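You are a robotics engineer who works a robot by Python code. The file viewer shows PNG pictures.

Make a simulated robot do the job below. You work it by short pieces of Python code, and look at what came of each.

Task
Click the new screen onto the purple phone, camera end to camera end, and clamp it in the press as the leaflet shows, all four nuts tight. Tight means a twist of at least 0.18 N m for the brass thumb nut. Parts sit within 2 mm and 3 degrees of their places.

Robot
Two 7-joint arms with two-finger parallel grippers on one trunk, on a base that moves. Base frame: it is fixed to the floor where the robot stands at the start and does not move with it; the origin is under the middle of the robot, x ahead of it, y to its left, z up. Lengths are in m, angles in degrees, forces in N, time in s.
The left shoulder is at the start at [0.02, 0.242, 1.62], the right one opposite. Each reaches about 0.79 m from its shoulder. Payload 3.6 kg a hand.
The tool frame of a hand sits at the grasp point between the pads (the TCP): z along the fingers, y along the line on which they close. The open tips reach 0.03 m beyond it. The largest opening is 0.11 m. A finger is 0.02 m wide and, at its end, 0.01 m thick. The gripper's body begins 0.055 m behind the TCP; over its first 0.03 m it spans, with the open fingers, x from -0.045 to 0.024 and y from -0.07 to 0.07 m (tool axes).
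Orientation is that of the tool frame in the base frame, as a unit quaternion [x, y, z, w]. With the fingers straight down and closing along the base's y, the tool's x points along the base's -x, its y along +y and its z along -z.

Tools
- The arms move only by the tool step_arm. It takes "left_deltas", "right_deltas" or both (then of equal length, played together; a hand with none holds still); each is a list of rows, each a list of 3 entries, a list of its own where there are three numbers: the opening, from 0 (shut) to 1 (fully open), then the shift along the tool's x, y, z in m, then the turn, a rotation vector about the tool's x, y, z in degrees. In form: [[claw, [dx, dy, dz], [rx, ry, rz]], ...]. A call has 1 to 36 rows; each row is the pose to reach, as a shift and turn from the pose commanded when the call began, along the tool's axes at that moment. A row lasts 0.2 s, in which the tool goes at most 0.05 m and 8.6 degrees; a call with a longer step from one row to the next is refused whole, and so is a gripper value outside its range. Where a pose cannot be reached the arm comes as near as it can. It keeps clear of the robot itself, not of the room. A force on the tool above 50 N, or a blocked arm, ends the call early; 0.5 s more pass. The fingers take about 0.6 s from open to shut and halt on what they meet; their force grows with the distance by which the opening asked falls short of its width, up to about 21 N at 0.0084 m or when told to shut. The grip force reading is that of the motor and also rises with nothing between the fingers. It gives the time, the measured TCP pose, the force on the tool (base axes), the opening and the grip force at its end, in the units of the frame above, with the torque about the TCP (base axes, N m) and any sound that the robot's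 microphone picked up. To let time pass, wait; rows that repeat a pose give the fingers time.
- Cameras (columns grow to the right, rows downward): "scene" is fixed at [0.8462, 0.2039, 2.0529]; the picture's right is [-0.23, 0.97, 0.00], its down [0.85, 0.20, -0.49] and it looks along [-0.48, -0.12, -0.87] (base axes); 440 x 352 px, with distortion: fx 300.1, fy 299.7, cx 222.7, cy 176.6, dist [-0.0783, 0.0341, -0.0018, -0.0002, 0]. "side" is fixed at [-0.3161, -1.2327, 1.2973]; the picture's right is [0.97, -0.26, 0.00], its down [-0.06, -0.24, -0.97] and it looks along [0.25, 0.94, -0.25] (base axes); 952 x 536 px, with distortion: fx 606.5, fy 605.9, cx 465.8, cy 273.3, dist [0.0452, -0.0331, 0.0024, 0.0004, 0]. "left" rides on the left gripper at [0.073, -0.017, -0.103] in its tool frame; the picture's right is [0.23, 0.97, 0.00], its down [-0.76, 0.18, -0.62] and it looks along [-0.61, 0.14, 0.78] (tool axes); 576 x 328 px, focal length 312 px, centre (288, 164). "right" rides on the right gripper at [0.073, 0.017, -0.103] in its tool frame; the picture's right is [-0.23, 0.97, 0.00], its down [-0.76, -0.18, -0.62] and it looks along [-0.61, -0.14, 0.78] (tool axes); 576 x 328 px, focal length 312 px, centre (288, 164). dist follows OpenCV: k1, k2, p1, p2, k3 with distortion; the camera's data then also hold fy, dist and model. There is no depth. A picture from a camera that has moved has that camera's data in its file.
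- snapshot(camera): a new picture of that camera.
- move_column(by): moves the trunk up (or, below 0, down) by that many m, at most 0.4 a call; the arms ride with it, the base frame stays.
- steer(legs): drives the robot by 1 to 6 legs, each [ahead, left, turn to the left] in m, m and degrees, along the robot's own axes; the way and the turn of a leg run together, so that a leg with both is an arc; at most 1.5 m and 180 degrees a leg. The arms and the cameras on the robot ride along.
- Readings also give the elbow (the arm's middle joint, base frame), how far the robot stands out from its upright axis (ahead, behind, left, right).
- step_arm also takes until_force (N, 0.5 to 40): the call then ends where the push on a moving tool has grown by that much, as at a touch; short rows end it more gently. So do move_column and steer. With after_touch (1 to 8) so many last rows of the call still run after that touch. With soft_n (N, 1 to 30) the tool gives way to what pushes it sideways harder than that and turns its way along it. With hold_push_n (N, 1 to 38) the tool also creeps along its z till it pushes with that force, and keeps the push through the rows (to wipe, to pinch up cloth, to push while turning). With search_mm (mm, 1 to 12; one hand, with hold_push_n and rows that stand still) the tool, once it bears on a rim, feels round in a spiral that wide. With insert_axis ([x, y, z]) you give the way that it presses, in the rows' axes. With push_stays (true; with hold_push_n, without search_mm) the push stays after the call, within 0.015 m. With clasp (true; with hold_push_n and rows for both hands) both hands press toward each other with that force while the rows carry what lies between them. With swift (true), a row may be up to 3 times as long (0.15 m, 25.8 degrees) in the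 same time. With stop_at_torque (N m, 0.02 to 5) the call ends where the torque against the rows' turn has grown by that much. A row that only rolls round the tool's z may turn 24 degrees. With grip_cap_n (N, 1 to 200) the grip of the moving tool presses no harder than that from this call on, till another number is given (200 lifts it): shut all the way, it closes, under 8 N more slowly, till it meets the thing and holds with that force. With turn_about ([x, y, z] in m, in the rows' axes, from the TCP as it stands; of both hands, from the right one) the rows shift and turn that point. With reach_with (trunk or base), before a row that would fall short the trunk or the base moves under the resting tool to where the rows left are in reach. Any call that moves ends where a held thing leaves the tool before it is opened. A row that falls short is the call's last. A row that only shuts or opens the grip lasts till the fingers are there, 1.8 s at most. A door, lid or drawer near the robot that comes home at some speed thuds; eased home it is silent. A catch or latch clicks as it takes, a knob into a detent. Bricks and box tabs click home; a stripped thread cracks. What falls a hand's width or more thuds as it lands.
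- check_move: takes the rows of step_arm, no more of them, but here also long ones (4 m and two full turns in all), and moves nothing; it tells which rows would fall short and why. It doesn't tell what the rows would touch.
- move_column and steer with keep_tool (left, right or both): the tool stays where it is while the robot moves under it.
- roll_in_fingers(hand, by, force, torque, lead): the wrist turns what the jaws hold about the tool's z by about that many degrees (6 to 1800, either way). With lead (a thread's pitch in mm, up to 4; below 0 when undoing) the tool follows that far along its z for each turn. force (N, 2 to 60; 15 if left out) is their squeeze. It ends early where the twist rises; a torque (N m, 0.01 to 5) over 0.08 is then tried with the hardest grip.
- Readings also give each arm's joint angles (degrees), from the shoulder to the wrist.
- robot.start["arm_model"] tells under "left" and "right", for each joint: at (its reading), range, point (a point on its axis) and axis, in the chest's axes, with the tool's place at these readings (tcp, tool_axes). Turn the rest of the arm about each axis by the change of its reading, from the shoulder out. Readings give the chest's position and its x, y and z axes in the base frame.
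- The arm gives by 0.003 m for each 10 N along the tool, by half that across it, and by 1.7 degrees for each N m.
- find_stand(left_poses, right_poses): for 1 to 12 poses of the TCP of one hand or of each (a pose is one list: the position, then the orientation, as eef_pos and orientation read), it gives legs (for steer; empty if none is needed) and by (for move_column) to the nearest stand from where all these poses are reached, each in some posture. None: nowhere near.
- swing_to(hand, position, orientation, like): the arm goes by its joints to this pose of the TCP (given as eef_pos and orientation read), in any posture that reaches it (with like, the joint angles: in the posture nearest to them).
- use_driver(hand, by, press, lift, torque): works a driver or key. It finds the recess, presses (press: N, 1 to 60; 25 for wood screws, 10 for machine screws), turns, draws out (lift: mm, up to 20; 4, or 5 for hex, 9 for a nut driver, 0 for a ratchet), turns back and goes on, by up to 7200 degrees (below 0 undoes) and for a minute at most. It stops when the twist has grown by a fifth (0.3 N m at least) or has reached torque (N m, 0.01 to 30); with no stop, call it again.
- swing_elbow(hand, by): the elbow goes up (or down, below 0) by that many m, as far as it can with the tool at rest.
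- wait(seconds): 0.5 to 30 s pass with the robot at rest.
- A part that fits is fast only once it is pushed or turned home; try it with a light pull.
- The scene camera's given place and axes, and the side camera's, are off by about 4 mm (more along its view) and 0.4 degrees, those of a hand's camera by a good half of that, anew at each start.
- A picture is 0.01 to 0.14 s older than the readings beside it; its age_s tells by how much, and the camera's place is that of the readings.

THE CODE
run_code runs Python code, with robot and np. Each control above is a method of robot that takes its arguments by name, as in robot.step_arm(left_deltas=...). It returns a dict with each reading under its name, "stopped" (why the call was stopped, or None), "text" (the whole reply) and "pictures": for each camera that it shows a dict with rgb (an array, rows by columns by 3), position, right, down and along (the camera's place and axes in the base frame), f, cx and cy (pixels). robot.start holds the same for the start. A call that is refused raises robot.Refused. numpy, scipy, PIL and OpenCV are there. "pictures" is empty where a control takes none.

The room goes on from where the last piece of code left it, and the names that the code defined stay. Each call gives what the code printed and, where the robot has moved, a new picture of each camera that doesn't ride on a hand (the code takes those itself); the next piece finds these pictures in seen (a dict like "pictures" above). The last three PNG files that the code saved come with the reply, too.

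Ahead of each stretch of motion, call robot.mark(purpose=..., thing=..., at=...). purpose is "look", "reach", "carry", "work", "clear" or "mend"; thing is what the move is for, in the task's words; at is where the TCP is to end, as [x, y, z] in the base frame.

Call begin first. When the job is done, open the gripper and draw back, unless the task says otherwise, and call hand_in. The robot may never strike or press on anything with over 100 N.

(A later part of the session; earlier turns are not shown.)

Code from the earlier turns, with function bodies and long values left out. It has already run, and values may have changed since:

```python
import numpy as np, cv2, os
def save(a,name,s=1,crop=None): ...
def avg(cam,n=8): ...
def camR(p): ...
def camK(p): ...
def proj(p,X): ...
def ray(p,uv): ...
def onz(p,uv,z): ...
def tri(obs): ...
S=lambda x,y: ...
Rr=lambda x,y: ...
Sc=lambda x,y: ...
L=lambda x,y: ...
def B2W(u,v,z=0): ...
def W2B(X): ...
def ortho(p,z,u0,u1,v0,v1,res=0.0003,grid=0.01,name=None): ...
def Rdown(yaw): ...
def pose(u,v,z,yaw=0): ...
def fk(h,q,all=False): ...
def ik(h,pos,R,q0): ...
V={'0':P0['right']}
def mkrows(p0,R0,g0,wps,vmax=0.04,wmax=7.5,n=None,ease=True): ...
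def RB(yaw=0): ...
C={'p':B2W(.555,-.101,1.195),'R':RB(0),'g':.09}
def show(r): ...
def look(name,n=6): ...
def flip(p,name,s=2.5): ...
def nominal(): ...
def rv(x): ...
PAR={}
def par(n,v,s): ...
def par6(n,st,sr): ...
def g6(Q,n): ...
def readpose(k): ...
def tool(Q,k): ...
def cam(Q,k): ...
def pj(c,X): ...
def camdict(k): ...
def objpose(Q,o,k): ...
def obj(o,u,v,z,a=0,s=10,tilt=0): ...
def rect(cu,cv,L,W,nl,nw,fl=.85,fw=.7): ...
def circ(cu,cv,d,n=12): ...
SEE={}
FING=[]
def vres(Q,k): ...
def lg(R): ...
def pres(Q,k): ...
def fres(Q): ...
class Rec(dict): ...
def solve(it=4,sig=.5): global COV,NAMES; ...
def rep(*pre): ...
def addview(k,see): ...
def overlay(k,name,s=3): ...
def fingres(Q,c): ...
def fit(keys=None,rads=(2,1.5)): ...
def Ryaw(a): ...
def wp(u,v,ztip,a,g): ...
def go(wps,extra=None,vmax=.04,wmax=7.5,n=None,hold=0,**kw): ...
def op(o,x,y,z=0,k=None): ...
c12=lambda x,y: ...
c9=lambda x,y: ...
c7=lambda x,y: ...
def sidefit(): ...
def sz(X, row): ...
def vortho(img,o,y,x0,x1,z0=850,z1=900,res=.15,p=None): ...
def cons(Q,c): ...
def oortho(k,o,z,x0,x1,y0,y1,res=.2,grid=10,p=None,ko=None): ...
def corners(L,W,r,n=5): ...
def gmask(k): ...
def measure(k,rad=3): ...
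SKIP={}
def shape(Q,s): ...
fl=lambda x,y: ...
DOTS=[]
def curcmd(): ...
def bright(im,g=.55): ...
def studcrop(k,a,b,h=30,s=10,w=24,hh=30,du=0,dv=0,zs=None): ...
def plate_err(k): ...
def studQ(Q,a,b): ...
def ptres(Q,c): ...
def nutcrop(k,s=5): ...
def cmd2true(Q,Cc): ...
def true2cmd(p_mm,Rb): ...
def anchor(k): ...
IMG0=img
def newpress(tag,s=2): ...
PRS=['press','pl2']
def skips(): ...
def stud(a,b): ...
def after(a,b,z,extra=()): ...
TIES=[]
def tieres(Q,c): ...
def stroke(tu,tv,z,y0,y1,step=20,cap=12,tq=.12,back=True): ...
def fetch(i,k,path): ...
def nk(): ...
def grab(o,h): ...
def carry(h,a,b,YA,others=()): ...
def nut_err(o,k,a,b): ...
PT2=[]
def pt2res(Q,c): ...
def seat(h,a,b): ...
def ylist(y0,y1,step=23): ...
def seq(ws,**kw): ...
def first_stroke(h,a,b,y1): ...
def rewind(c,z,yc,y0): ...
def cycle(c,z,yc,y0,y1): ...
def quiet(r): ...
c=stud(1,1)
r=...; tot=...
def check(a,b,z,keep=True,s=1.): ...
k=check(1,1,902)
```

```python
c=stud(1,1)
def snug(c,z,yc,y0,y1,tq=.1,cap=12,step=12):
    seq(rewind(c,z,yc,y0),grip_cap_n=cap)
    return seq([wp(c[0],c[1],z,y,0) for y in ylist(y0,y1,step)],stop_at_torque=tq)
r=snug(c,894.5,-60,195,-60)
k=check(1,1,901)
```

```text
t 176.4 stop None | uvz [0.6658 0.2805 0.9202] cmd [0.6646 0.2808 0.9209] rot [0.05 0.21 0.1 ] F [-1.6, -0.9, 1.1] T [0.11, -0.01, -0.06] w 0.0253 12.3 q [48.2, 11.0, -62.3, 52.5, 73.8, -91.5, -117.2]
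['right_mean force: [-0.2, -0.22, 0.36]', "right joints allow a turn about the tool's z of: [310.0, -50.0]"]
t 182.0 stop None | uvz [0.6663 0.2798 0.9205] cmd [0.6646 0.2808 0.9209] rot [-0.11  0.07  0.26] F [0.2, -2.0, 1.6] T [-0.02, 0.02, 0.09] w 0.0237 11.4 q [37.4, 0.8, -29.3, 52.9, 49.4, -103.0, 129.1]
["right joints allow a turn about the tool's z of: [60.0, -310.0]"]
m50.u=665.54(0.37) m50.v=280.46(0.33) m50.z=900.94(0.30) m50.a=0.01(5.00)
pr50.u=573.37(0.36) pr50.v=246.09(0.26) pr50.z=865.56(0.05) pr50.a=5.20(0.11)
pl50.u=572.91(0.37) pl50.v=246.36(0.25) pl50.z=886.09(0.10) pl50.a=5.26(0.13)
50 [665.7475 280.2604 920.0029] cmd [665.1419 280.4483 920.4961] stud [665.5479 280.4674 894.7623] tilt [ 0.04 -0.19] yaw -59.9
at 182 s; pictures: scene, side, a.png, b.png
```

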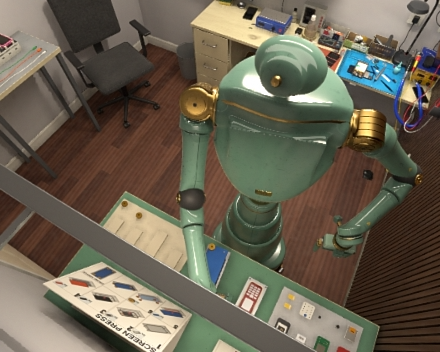

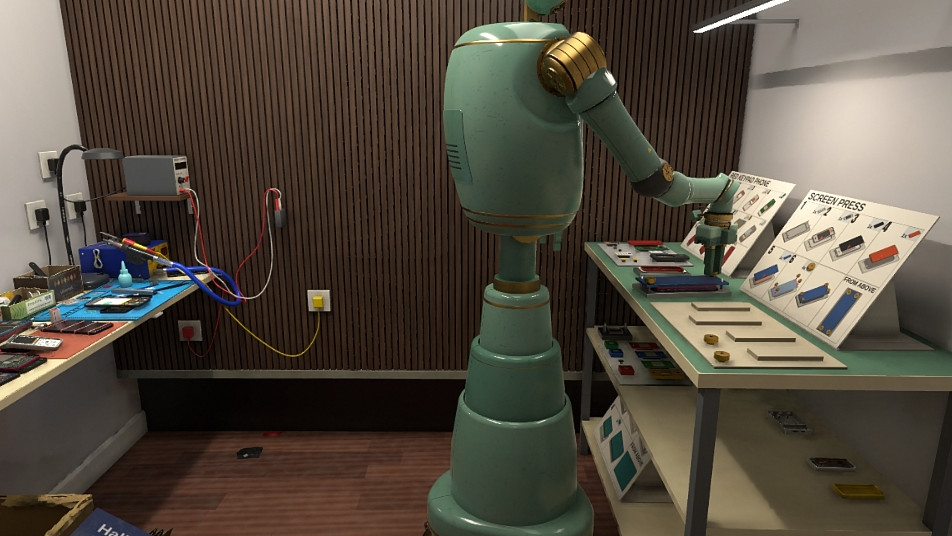

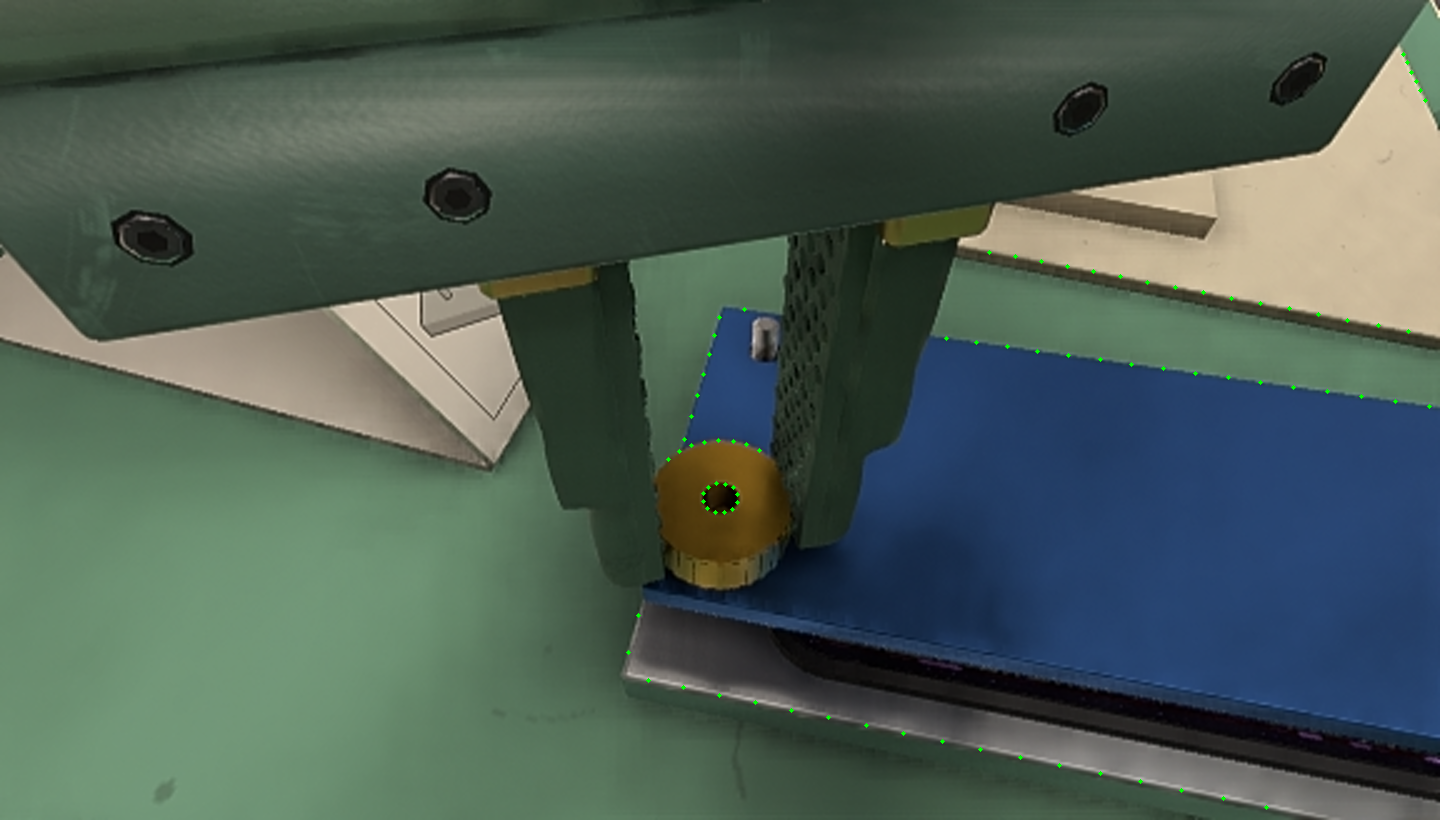

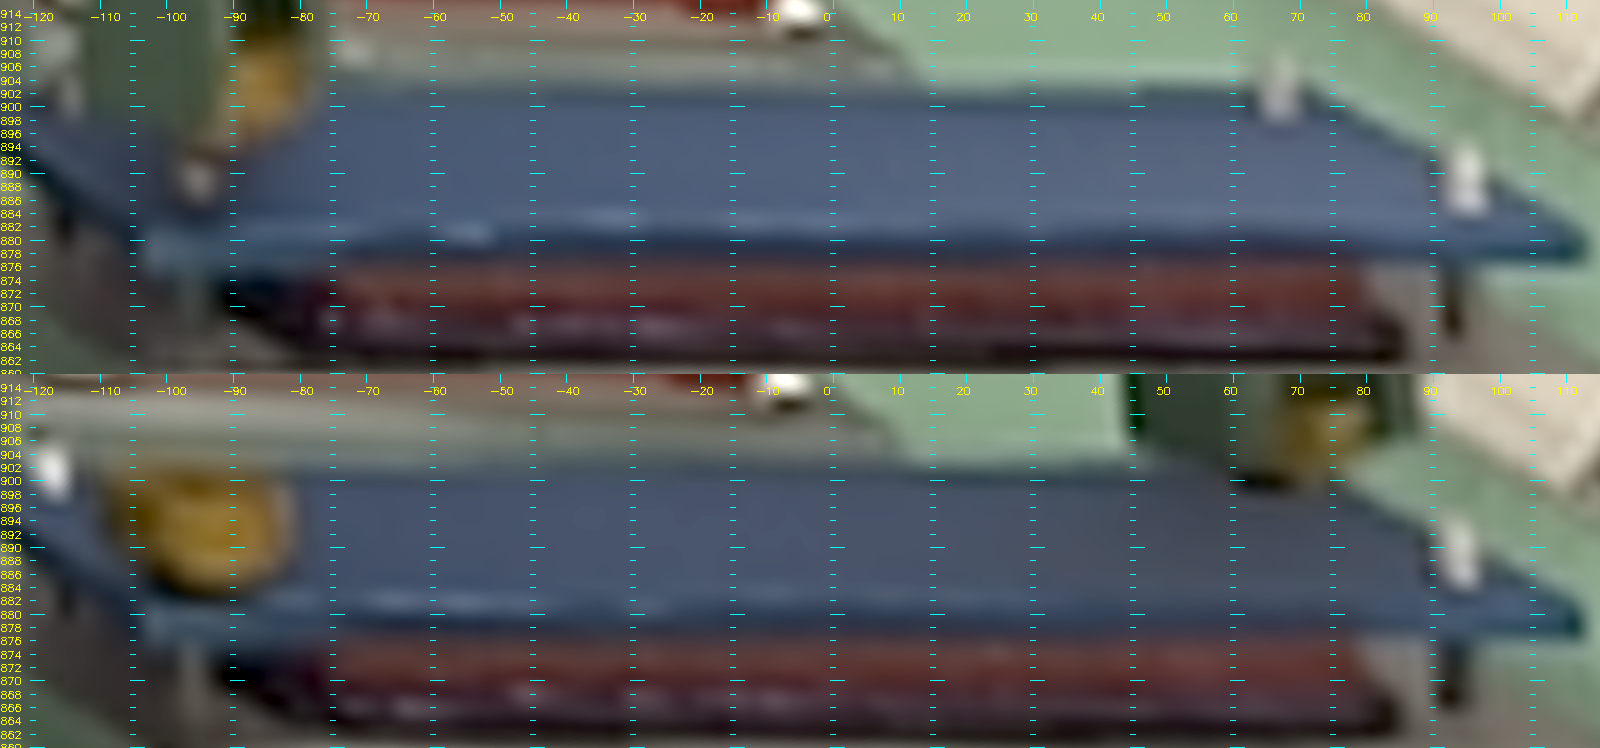

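```python
def leave_to(u1,v1,y1,zend,thing='brass thumb nut',at=None,zt=940,g=38,vmax=28):
    u0,v0,z0,y0=curcmd(); y0=(y0+110)%360-110
    robot.mark(purpose='clear',thing='brass thumb nut',at=wp(u0,v0,914,y0,0)[0].tolist())
    seq([wp(u0,v0,z0,y0,36),wp(u0,v0,z0+1,y0,g),wp(u0,v0,z0+9,y0+np.sign(y1-y0)*3,g),wp(u0,v0,918,y0+np.sign(y1-y0)*10,g)],grip_cap_n=200)
    y0+=np.sign(y1-y0)*10
    robot.mark(purpose='reach',thing=thing,at=wp(u1,v1,at or 866,y1,0)[0].tolist())
    D=np.hypot(u1-u0,v1-v0); n=int(max(np.ceil(D*1.5/vmax/1.25),np.ceil(abs(y1-y0)/12),4)); ws=[]
    for i in range(1,n+1):
        x=i/n; s=x*x*(3-2*x); sy=1-(1-x)**2
        ws.append(wp(u0+s*(u1-u0),v0+s*(v1-v0),min(918+9*i,zt,max(zend,920)+8*(n-i)),y0+sy*(y1-y0),g))
    ws+=[wp(u1,v1,z_,y1,g) for z_ in ylist(max(zend,920),zend,13)] if zend<920 else []
    return seq(ws)
r=leave_to(PAR['n3.u'],PAR['n3.v'],90,888)
k=nk(); look(k); addview(k,[('n3','nut'),('n4','nut'),('mat','mat')]); fit([k],(6,4,2,1.5)); rep('n3'); print(tool(PAR,k)[0],cmd2true(PAR,C)[0]); overlay(k,'a.png',2.5)
```

```text
t 183.5 stop None | uvz [0.6652 0.2827 0.9429] cmd [0.6645 0.2808 0.9444] rot [-0.01 -0.    0.15] F [0.1, -0.1, 0.5] T [-0.01, 0.0, 0.02] w 0.0388 0.0 q [36.9, 1.7, -29.1, 58.9, 53.0, -109.8, 123.6]
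["right joints allow a turn about the tool's z of: [60.0, -300.0]"]
Traceback (most recent call last):
  File "code63", line 14, in <module>
    r=leave_to(PAR['n3.u'],PAR['n3.v'],90,888)
  File "code63", line 13, in leave_to
    return seq(ws)
  File "code61", line 3, in seq
    def seq(ws,**kw): return go(ws[:1],n=1,extra=ws[1:],**kw)
                             ~~^^^^^^^^^^^^^^^^^^^^^^^^^^^^^^
  File "code13", line 28, in go
    r=robot.step_arm(right_deltas=rows,**kw)
Refused: row 1 steps farther than a row can; nothing moved
at 183 s; pictures: scene, side
```

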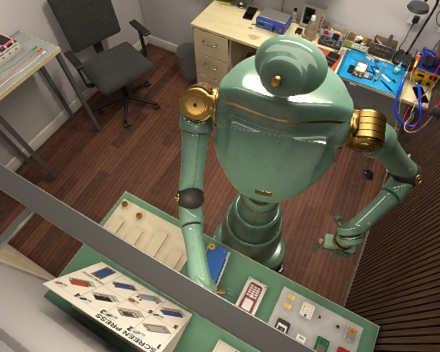

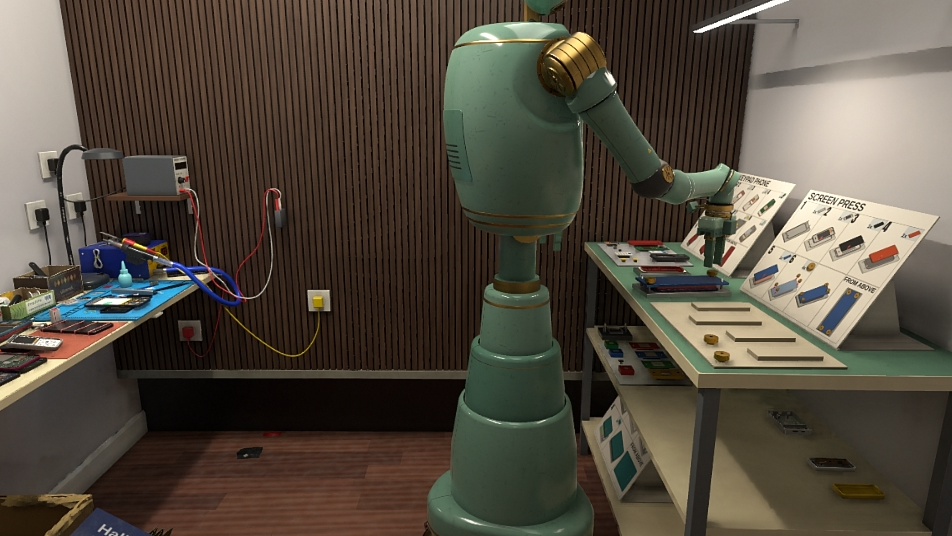

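```python
def leave(y1,g=38):
    u0,v0,z0,y0=curcmd(); y0=(y0+110)%360-110; s=np.clip((y1-y0)/30,-1,1)
    robot.mark(purpose='clear',thing='brass thumb nut',at=wp(u0,v0,918,y0,0)[0].tolist())
    return seq([wp(u0,v0,z0,y0,36),wp(u0,v0,z0+1,y0,g),wp(u0,v0,z0+9,y0+s*5,g),wp(u0,v0,918,y0+s*13,g)],grip_cap_n=200)
def travel(u1,v1,y1,zend,at=866,zt=940,g=38):
    u0,v0,z0,y0=curcmd(); y0=(y0+110)%360-110
    robot.mark(purpose='reach',thing='brass thumb nut',at=wp(u1,v1,at,y1,0)[0].tolist())
    D=np.hypot(u1-u0,v1-v0); ny=max(np.ceil(abs(y1-y0)/8.3),1); n=int(max(np.ceil(D*1.5/34),ny,4)); ws=[]
    for i in range(1,n+1):
        x=i/n; s=x*x*(3-2*x)
        ws.append(wp(u0+s*(u1-u0),v0+s*(v1-v0),min(z0+7*i,zt,920+7*(n-i)),y0+min(i/max(ny,n*.7),1)*(y1-y0),g))
    ws+=[wp(u1,v1,z_,y1,g) for z_ in ylist(920,zend,12)]
    return seq(ws)
r=travel(PAR['n3.u'],PAR['n3.v'],90,888)
k=nk(); look(k); addview(k,[('n3','nut'),('n4','nut'),('mat','mat')]); fit([k],(6,4,2,1.5)); rep('n3'); print(tool(PAR,k)[0],cmd2true(PAR,C)[0]); overlay(k,'a.png',2.5)
```

```text
t 188.4 stop None | uvz [ 0.4966 -0.1339  0.9129] cmd [ 0.4944 -0.1341  0.9143] rot [ 0.37  0.05 -0.13] F [-0.7, -0.3, -0.4] T [-0.02, 0.02, 0.01] w 0.0388 0.1 q [-26.5, 60.3, -3.9, 98.1, 76.5, -74.4, -44.7]
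["right joints allow a turn about the tool's z of: [360.0, -130.0]"]
n3.u=496.43(0.19) n3.v=-135.04(0.19) n3.z=872.86(0.28) n3.a=0.08(5.00)
[ 495.7499 -134.9368  912.8772] [ 496.2187 -134.992   913.5322]
at 188 s; pictures: scene, side, a.png
```

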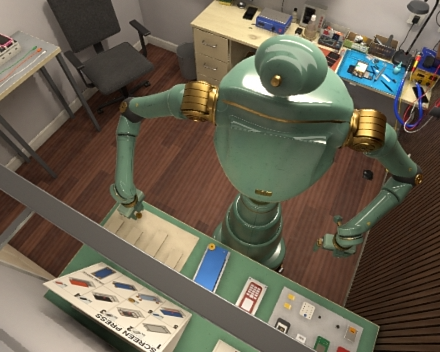

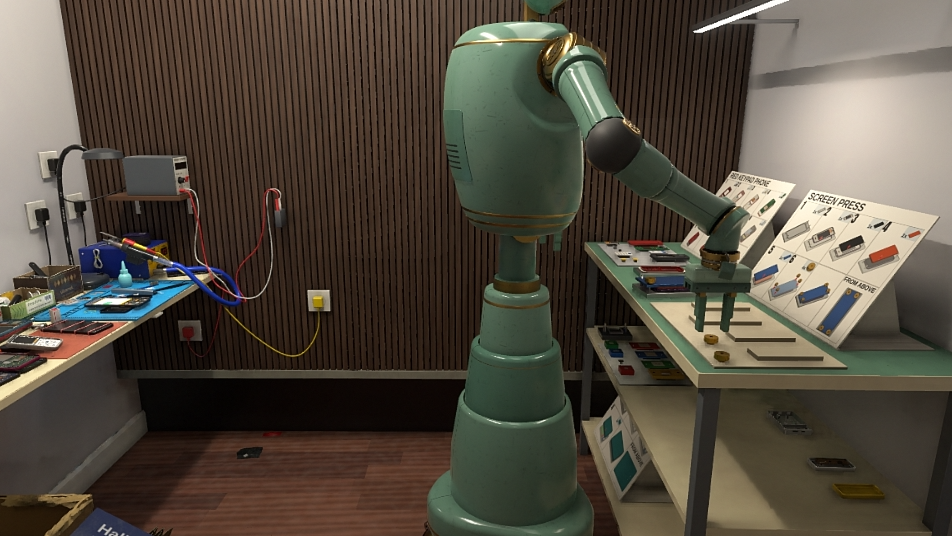

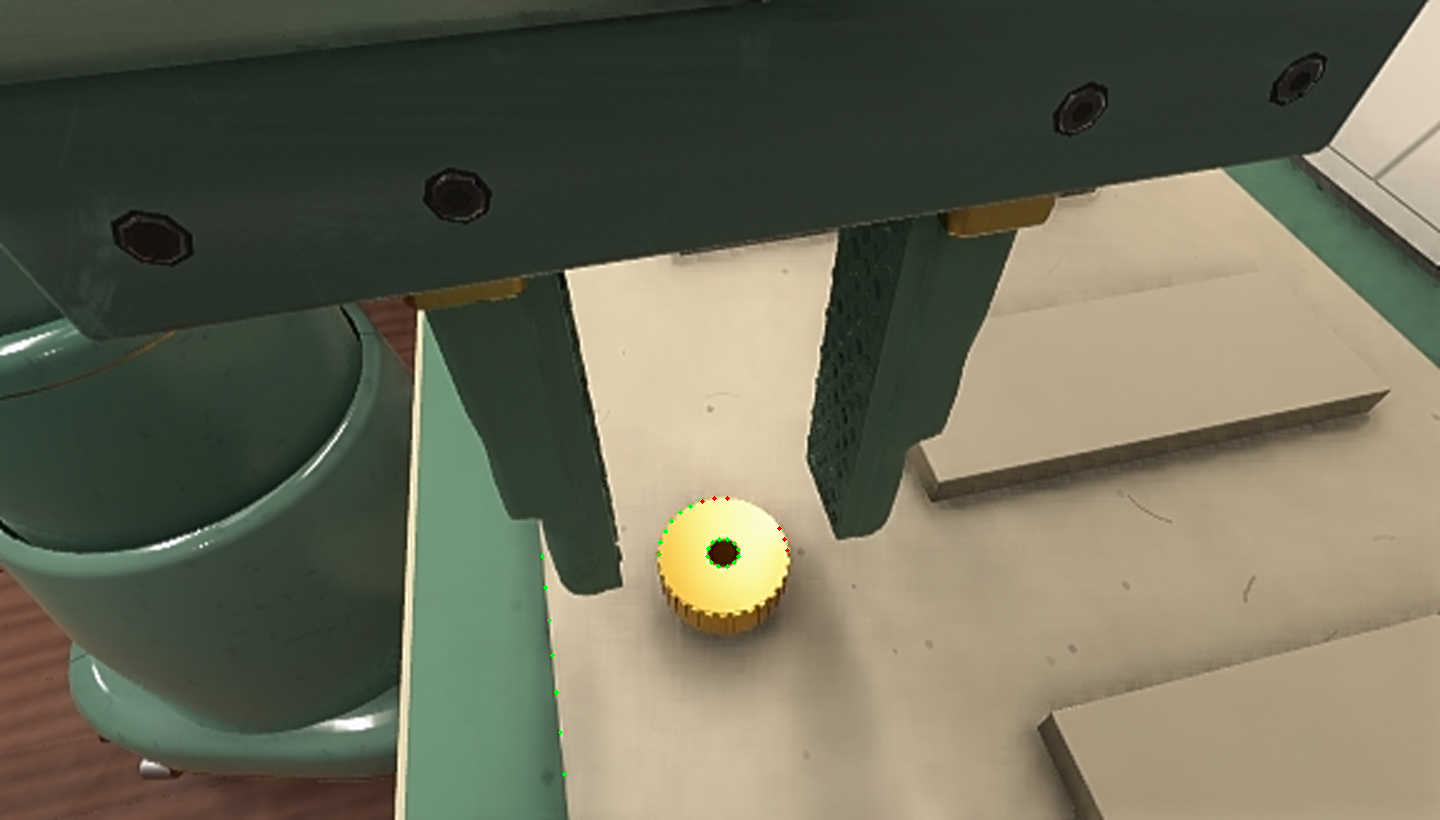

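```python
def grab(o,h):
    nu,nv=PAR[o+'.u']-.1,PAR[o+'.v']-.1
    r=go([wp(nu,nv,877,90,38)],n=1,extra=[wp(nu,nv,869,90,38),wp(nu,nv,866,90,38),wp(nu,nv,866,90,0)])
    k=nk(); look(k); obj(h,0,0,-19.3,0,2); addview(k,[(h,'nut'),('mat','mat')]); par(h+'.z',872.7-tool(PAR,k)[0][2],.5)
    fit([k],(4,2,1.5)); par(h+'.z',872.7-tool(PAR,k)[0][2],.3); solve(2); rep(h); print(tool(PAR,k)[0],cmd2true(PAR,C)[0]); return r
r=grab('n3','Hn3')
if 0.022<r['right_grip_width']<0.028 and r['right_grip_force']>15:
    k=carry('Hn3',1,-1,180)
    save(np.vstack([vortho(i,o,-26,-125,115,860,922) for i,o in ((avg('side')['rgb'],PRS[0]),)]),'b.png')
```

```text
t 189.8 stop None | uvz [ 0.4953 -0.1338  0.8911] cmd [ 0.4946 -0.1343  0.8927] rot [ 0.43  0.03 -0.02] F [-0.5, 1.0, 0.9] T [0.01, 0.0, -0.01] w 0.0243 20.2 q [-23.1, 57.3, -6.8, 94.0, 74.1, -73.2, -47.2]
["right joints allow a turn about the tool's z of: [360.0, -130.0]"]
Hn3.u=-0.52(0.22) Hn3.v=-0.11(0.12) Hn3.z=-18.62(0.29) Hn3.a=-0.00(5.00)
[ 495.7825 -134.7116  891.3074] [ 496.1368 -135.0226  891.744 ]
t 194.1 stop None | uvz [0.6703 0.2295 0.9342] cmd [0.6689 0.2292 0.9344] rot [ 0.16  0.17 -0.15] F [-0.2, 0.5, -1.0] T [-0.03, -0.01, -0.02] w 0.0243 21.3 q [40.2, 16.3, -46.8, 63.3, 69.3, -102.0, -103.7]
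["right joints allow a turn about the tool's z of: [290.0, -70.0]"]
Hn3.u=-0.54(0.21) Hn3.v=-0.12(0.09) Hn3.z=-18.66(0.28) Hn3.a=-0.00(5.00)
pr53.u=572.99(0.25) pr53.v=245.79(0.26) pr53.z=865.56(0.05) pr53.a=5.19(0.14)
pl53.u=572.74(0.32) pl53.v=246.09(0.29) pl53.z=886.13(0.10) pl53.a=5.25(0.16)
nut top z 915.32 nut bottom - stud top [0.95 0.3  5.36] tool [670.2657 228.7956 933.9831] cmd [669.901  228.7712 933.9871]
at 194 s; pictures: scene, side, a.png, b.png
```

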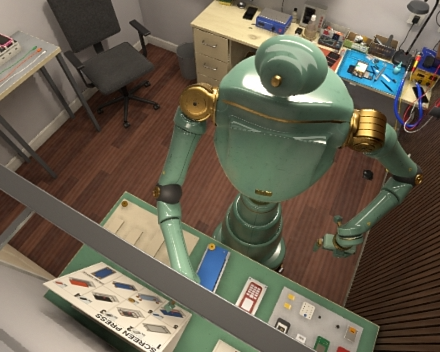

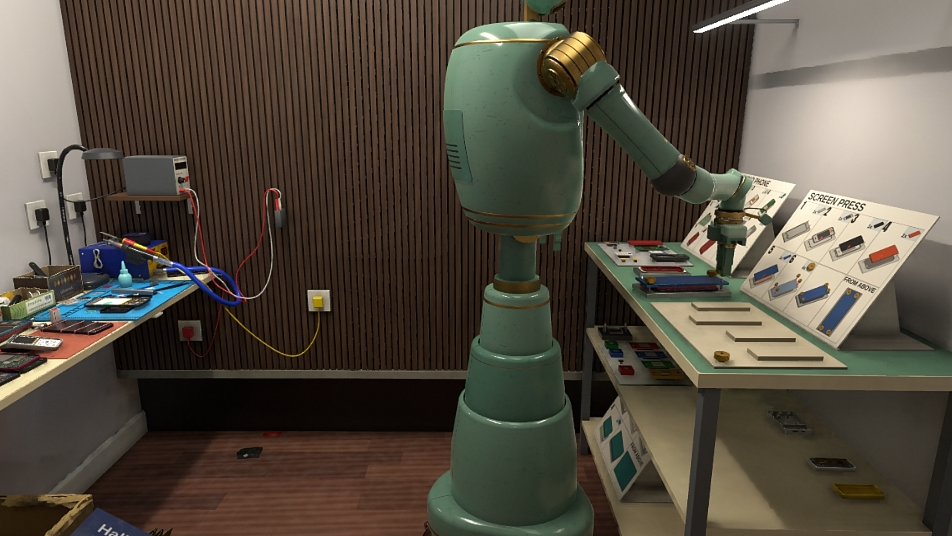

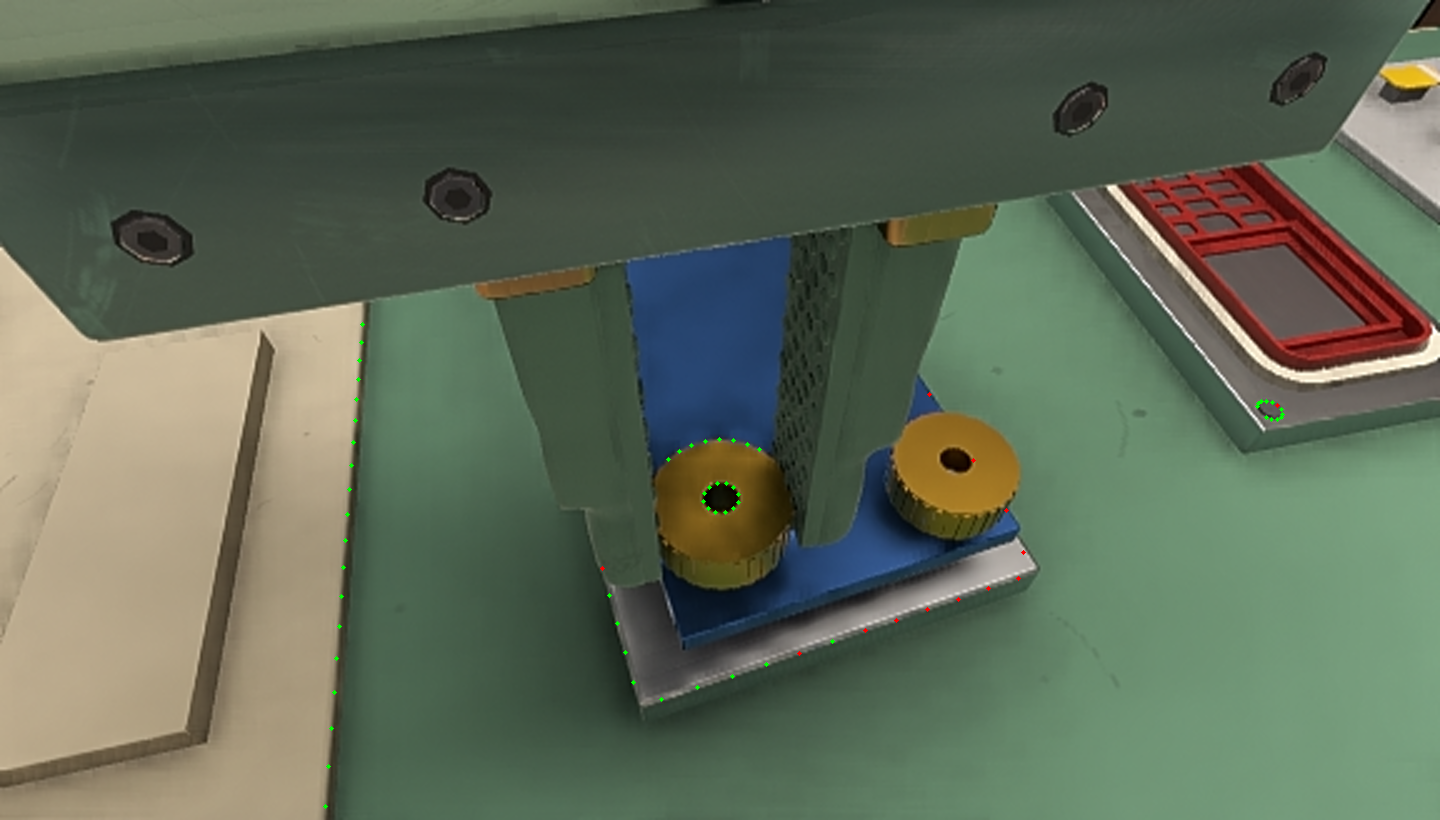

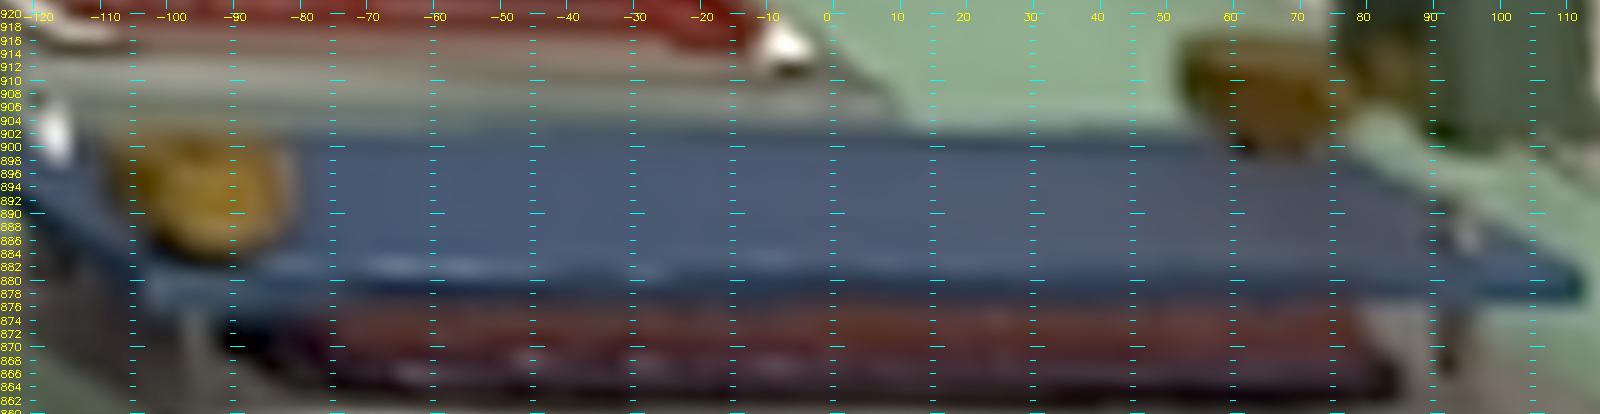

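```python
def neighbour(k,a,b):
    o='q'+k; S_=stud(a,b); obj(o,S_[0],S_[1],901.1,0,2); par(o+'.z',901.1,.3); SEE[k]=SEE[k]+[(o,'nut')]; TIES.append((o,PRS[0],PRS[1],a,b)); fit([k],(4,2,1.5)); rep(o,PRS[0])
neighbour(k,1,1); nut_err('Hn3',k,1,-1)
r,e=seat('Hn3',1,-1)
if e[2]<-4 and r['right_mean force'][2]>1:
    r=first_stroke('Hn3',1,-1,-60); tot=240; c=stud(1,-1)
    for i in range(4):
        if not quiet(r): break
        r=cycle(c,897.4-tot/360*.8,-60,195,-60); tot+=255
    print(tot); k=check(1,-1,901.5)
```

```text
q53.u=665.02(0.26) q53.v=280.74(0.22) q53.z=901.14(0.22) q53.a=-0.00(5.00)
pr53.u=572.95(0.24) pr53.v=246.10(0.24) pr53.z=865.56(0.05) pr53.a=5.36(0.13)
nut top z 915.22 nut bottom - stud top [ 1.01 -0.39  5.26] tool [670.3257 228.6971 933.8819] cmd [669.9237 228.7399 933.9611]
t 195.8 stop None | uvz [0.6694 0.2291 0.924 ] cmd [0.6683 0.2295 0.9222] rot [ 0.05  0.19 -0.15] F [-1.9, -2.0, 5.8] T [0.0, 0.01, -0.02] w 0.0238 21.1 q [40.1, 15.6, -47.2, 61.1, 67.8, -99.6, -105.3]
['right_mean force: [-1.8, -1.24, 6.32]', "right joints allow a turn about the tool's z of: [300.0, -70.0]"]
nut top z 904.9 nut bottom - stud top [-0.1   0.16 -5.06] tool [669.1136 229.2726 923.5622] cmd [669.2716 229.0902 921.7448]
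t 198.7 stop None | uvz [0.6683 0.2287 0.9233] cmd [0.6692 0.2292 0.9222] rot [0.06 0.13 0.31] F [0.9, -1.1, 3.3] T [-0.02, 0.02, 0.0] w 0.0232 20.8 q [30.2, -6.8, -0.9, 60.8, 29.5, -109.2, 113.4]
["right joints allow a turn about the tool's z of: [60.0, -310.0]"]
t 205.4 stop None | uvz [0.6703 0.2294 0.9225] cmd [0.6688 0.2296 0.9234] rot [-0.01  0.04 -0.17] F [4.5, -1.4, -0.4] T [0.02, -0.01, -0.01] w 0.0251 13.0 q [30.1, -6.4, -1.6, 60.8, 30.1, -109.2, 114.3]
["right joints allow a turn about the tool's z of: [60.0, -310.0]"]
t 212.4 stop None | uvz [0.6702 0.2298 0.9216] cmd [0.6688 0.2296 0.9228] rot [-0.13  0.27 -0.17] F [3.6, 1.1, 0.7] T [-0.04, 0.02, -0.01] w 0.0251 12.1 q [30.3, -6.1, -2.0, 60.5, 30.7, -109.3, 114.7]
["right joints allow a turn about the tool's z of: [60.0, -310.0]"]
t 219.1 stop None | uvz [0.6701 0.2298 0.9211] cmd [0.6688 0.2296 0.9222] rot [-0.03  0.2  -0.01] F [2.6, 1.1, -0.2] T [0.04, 0.0, 0.06] w 0.0237 12.7 q [30.2, -6.3, -1.7, 60.4, 30.2, -108.9, 114.1]
["right joints allow a turn about the tool's z of: [60.0, -310.0]"]
t 226.0 stop None | uvz [0.671  0.228  0.9203] cmd [0.6688 0.2296 0.9217] rot [-0.03  0.2  -0.43] F [1.3, -2.3, -0.8] T [-0.08, -0.14, 0.01] w 0.0249 12.3 q [30.3, -5.6, -2.7, 60.1, 31.1, -108.8, 115.0]
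["right joints allow a turn about the tool's z of: [60.0, -310.0]"]
1260
m55.u=669.84(0.39) m55.v=228.33(0.38) m55.z=901.83(0.49) m55.a=0.01(5.00)
pr55.u=573.03(0.40) pr55.v=245.73(0.30) pr55.z=865.57(0.05) pr55.a=5.07(0.17)
pl55.u=572.69(0.40) pl55.v=245.97(0.20) pl55.z=886.12(0.10) pl55.a=5.12(0.14)
55 [670.2649 227.8562 919.4176] cmd [669.755  229.1545 921.1612] stud [669.8461 228.338  894.7682] tilt [-0.13 -0.22] yaw -60.6
at 226 s; pictures: scene, side, a.png, b.png
```

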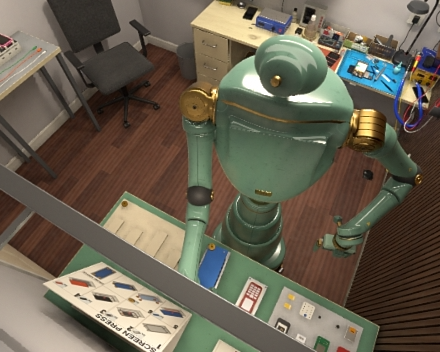

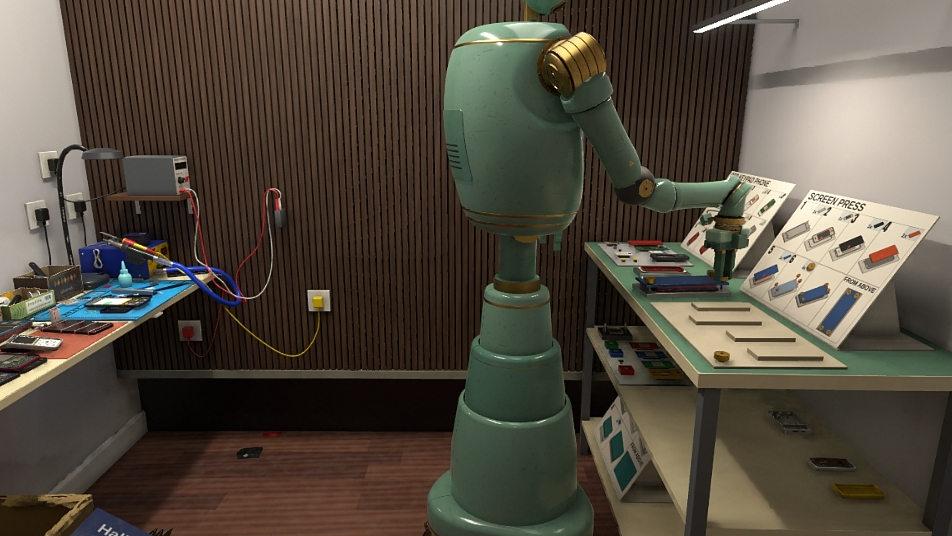

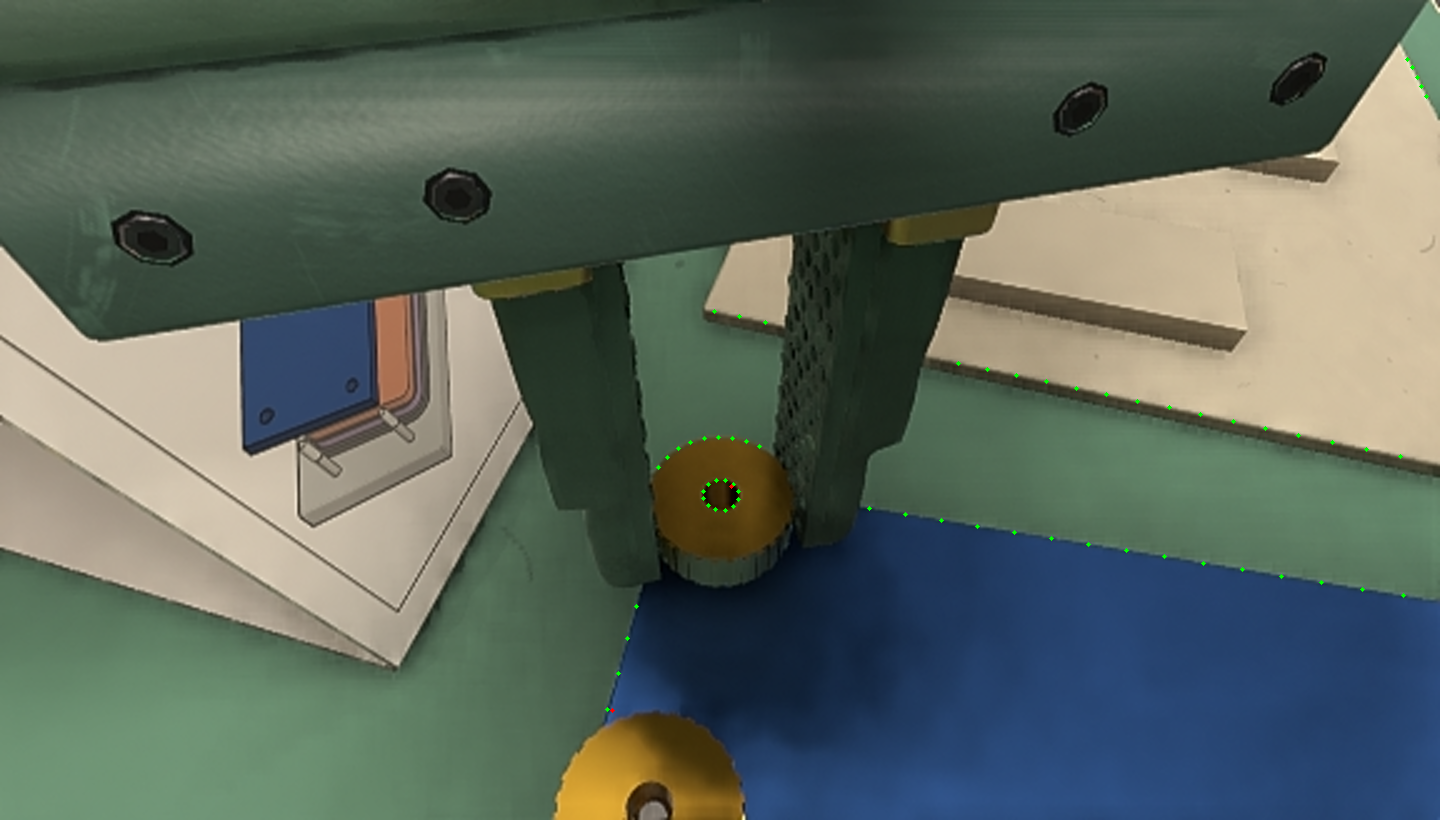

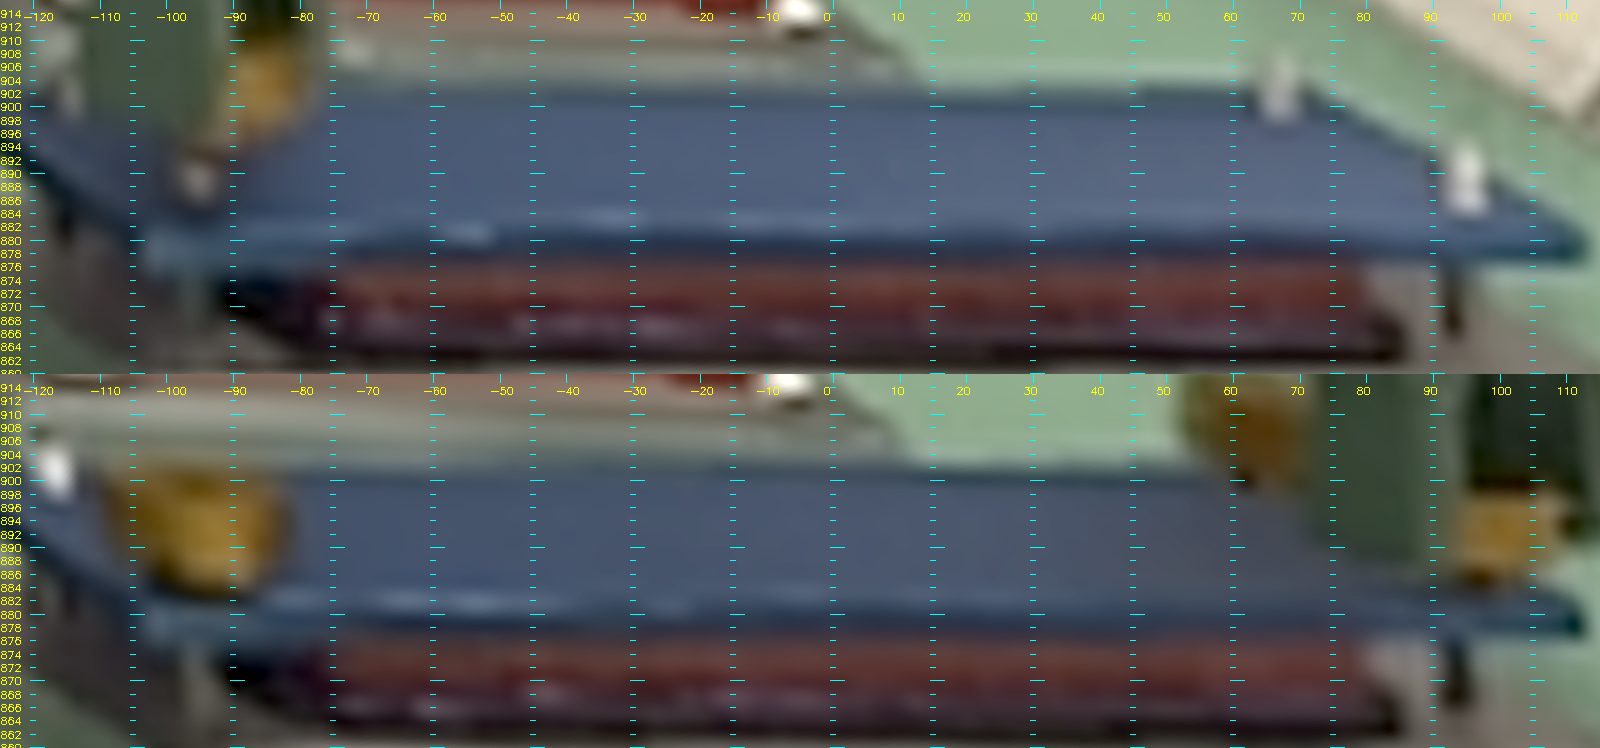

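```python
c=stud(1,-1)
r=snug(c,894.6,-60,195,-60)
k=check(1,-1,901.2)
if r['stopped'] is None and 'heard' not in r['text']:
    leave(100)
    r=travel(PAR['n4.u'],PAR['n4.v'],90,888)
    k=nk(); look(k); addview(k,[('n4','nut'),('mat','mat')]); fit([k],(6,4,2,1.5)); rep('n4'); print(tool(PAR,k)[0],cmd2true(PAR,C)[0]); overlay(k,'a.png',2.5)
```

```text
t 230.9 stop None | uvz [0.6703 0.2299 0.9197] cmd [0.6689 0.2288 0.9211] rot [-0.08 -0.05  0.33] F [-1.4, 0.4, 0.3] T [-0.04, -0.02, -0.05] w 0.0253 12.3 q [40.8, 16.0, -49.3, 60.3, 68.5, -98.0, -120.7]
['right_mean force: [-0.29, -0.35, -0.39]', "right joints allow a turn about the tool's z of: [320.0, -50.0]"]
t 235.7 stop None | uvz [0.668  0.2299 0.9197] cmd [0.6689 0.2288 0.9211] rot [ 0.15  0.06 -0.01] F [2.2, 1.9, 0.7] T [0.05, 0.01, 0.03] w 0.0246 10.9 q [30.2, -4.5, -5.0, 60.5, 33.5, -108.9, 116.1]
["right joints allow a turn about the tool's z of: [60.0, -310.0]"]
m56.u=669.54(0.39) m56.v=228.32(0.38) m56.z=901.01(0.50) m56.a=0.00(5.00)
pr56.u=572.74(0.40) pr56.v=245.80(0.30) pr56.z=865.56(0.05) pr56.a=5.02(0.17)
pl56.u=572.35(0.40) pl56.v=246.04(0.20) pl56.z=886.12(0.10) pl56.a=5.09(0.14)
56 [668.9105 229.3245 919.6077] cmd [669.8405 228.3439 920.592 ] stud [669.5355 228.3243 894.763 ] tilt [-0.03 -0.  ] yaw -60.0
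t 237.2 stop None | uvz [0.6684 0.2274 0.9435] cmd [0.6688 0.2288 0.9445] rot [-0.01  0.02  0.22] F [0.9, 0.1, -0.4] T [-0.03, 0.03, 0.01] w 0.0364 0.1 q [29.7, -4.2, -5.5, 65.9, 37.5, -116.0, 106.7]
["right joints allow a turn about the tool's z of: [60.0, -300.0]"]
t 242.6 stop None | uvz [ 0.4809 -0.2226  0.9159] cmd [ 0.4783 -0.2223  0.9152] rot [0.1  0.31 0.08] F [0.4, 0.0, 0.4] T [0.01, 0.0, -0.01] w 0.0364 0.0 q [-24.7, 37.4, 27.7, 87.7, 73.4, -96.8, -69.6]
["right joints allow a turn about the tool's z of: [360.0, -100.0]"]
n4.u=480.26(0.21) n4.v=-222.88(0.21) n4.z=873.01(0.22) n4.a=0.19(5.00)
[ 480.2441 -222.9455  914.4564] [ 480.1089 -223.0339  914.1786]
at 243 s; pictures: scene, side, b.png, a.png
```

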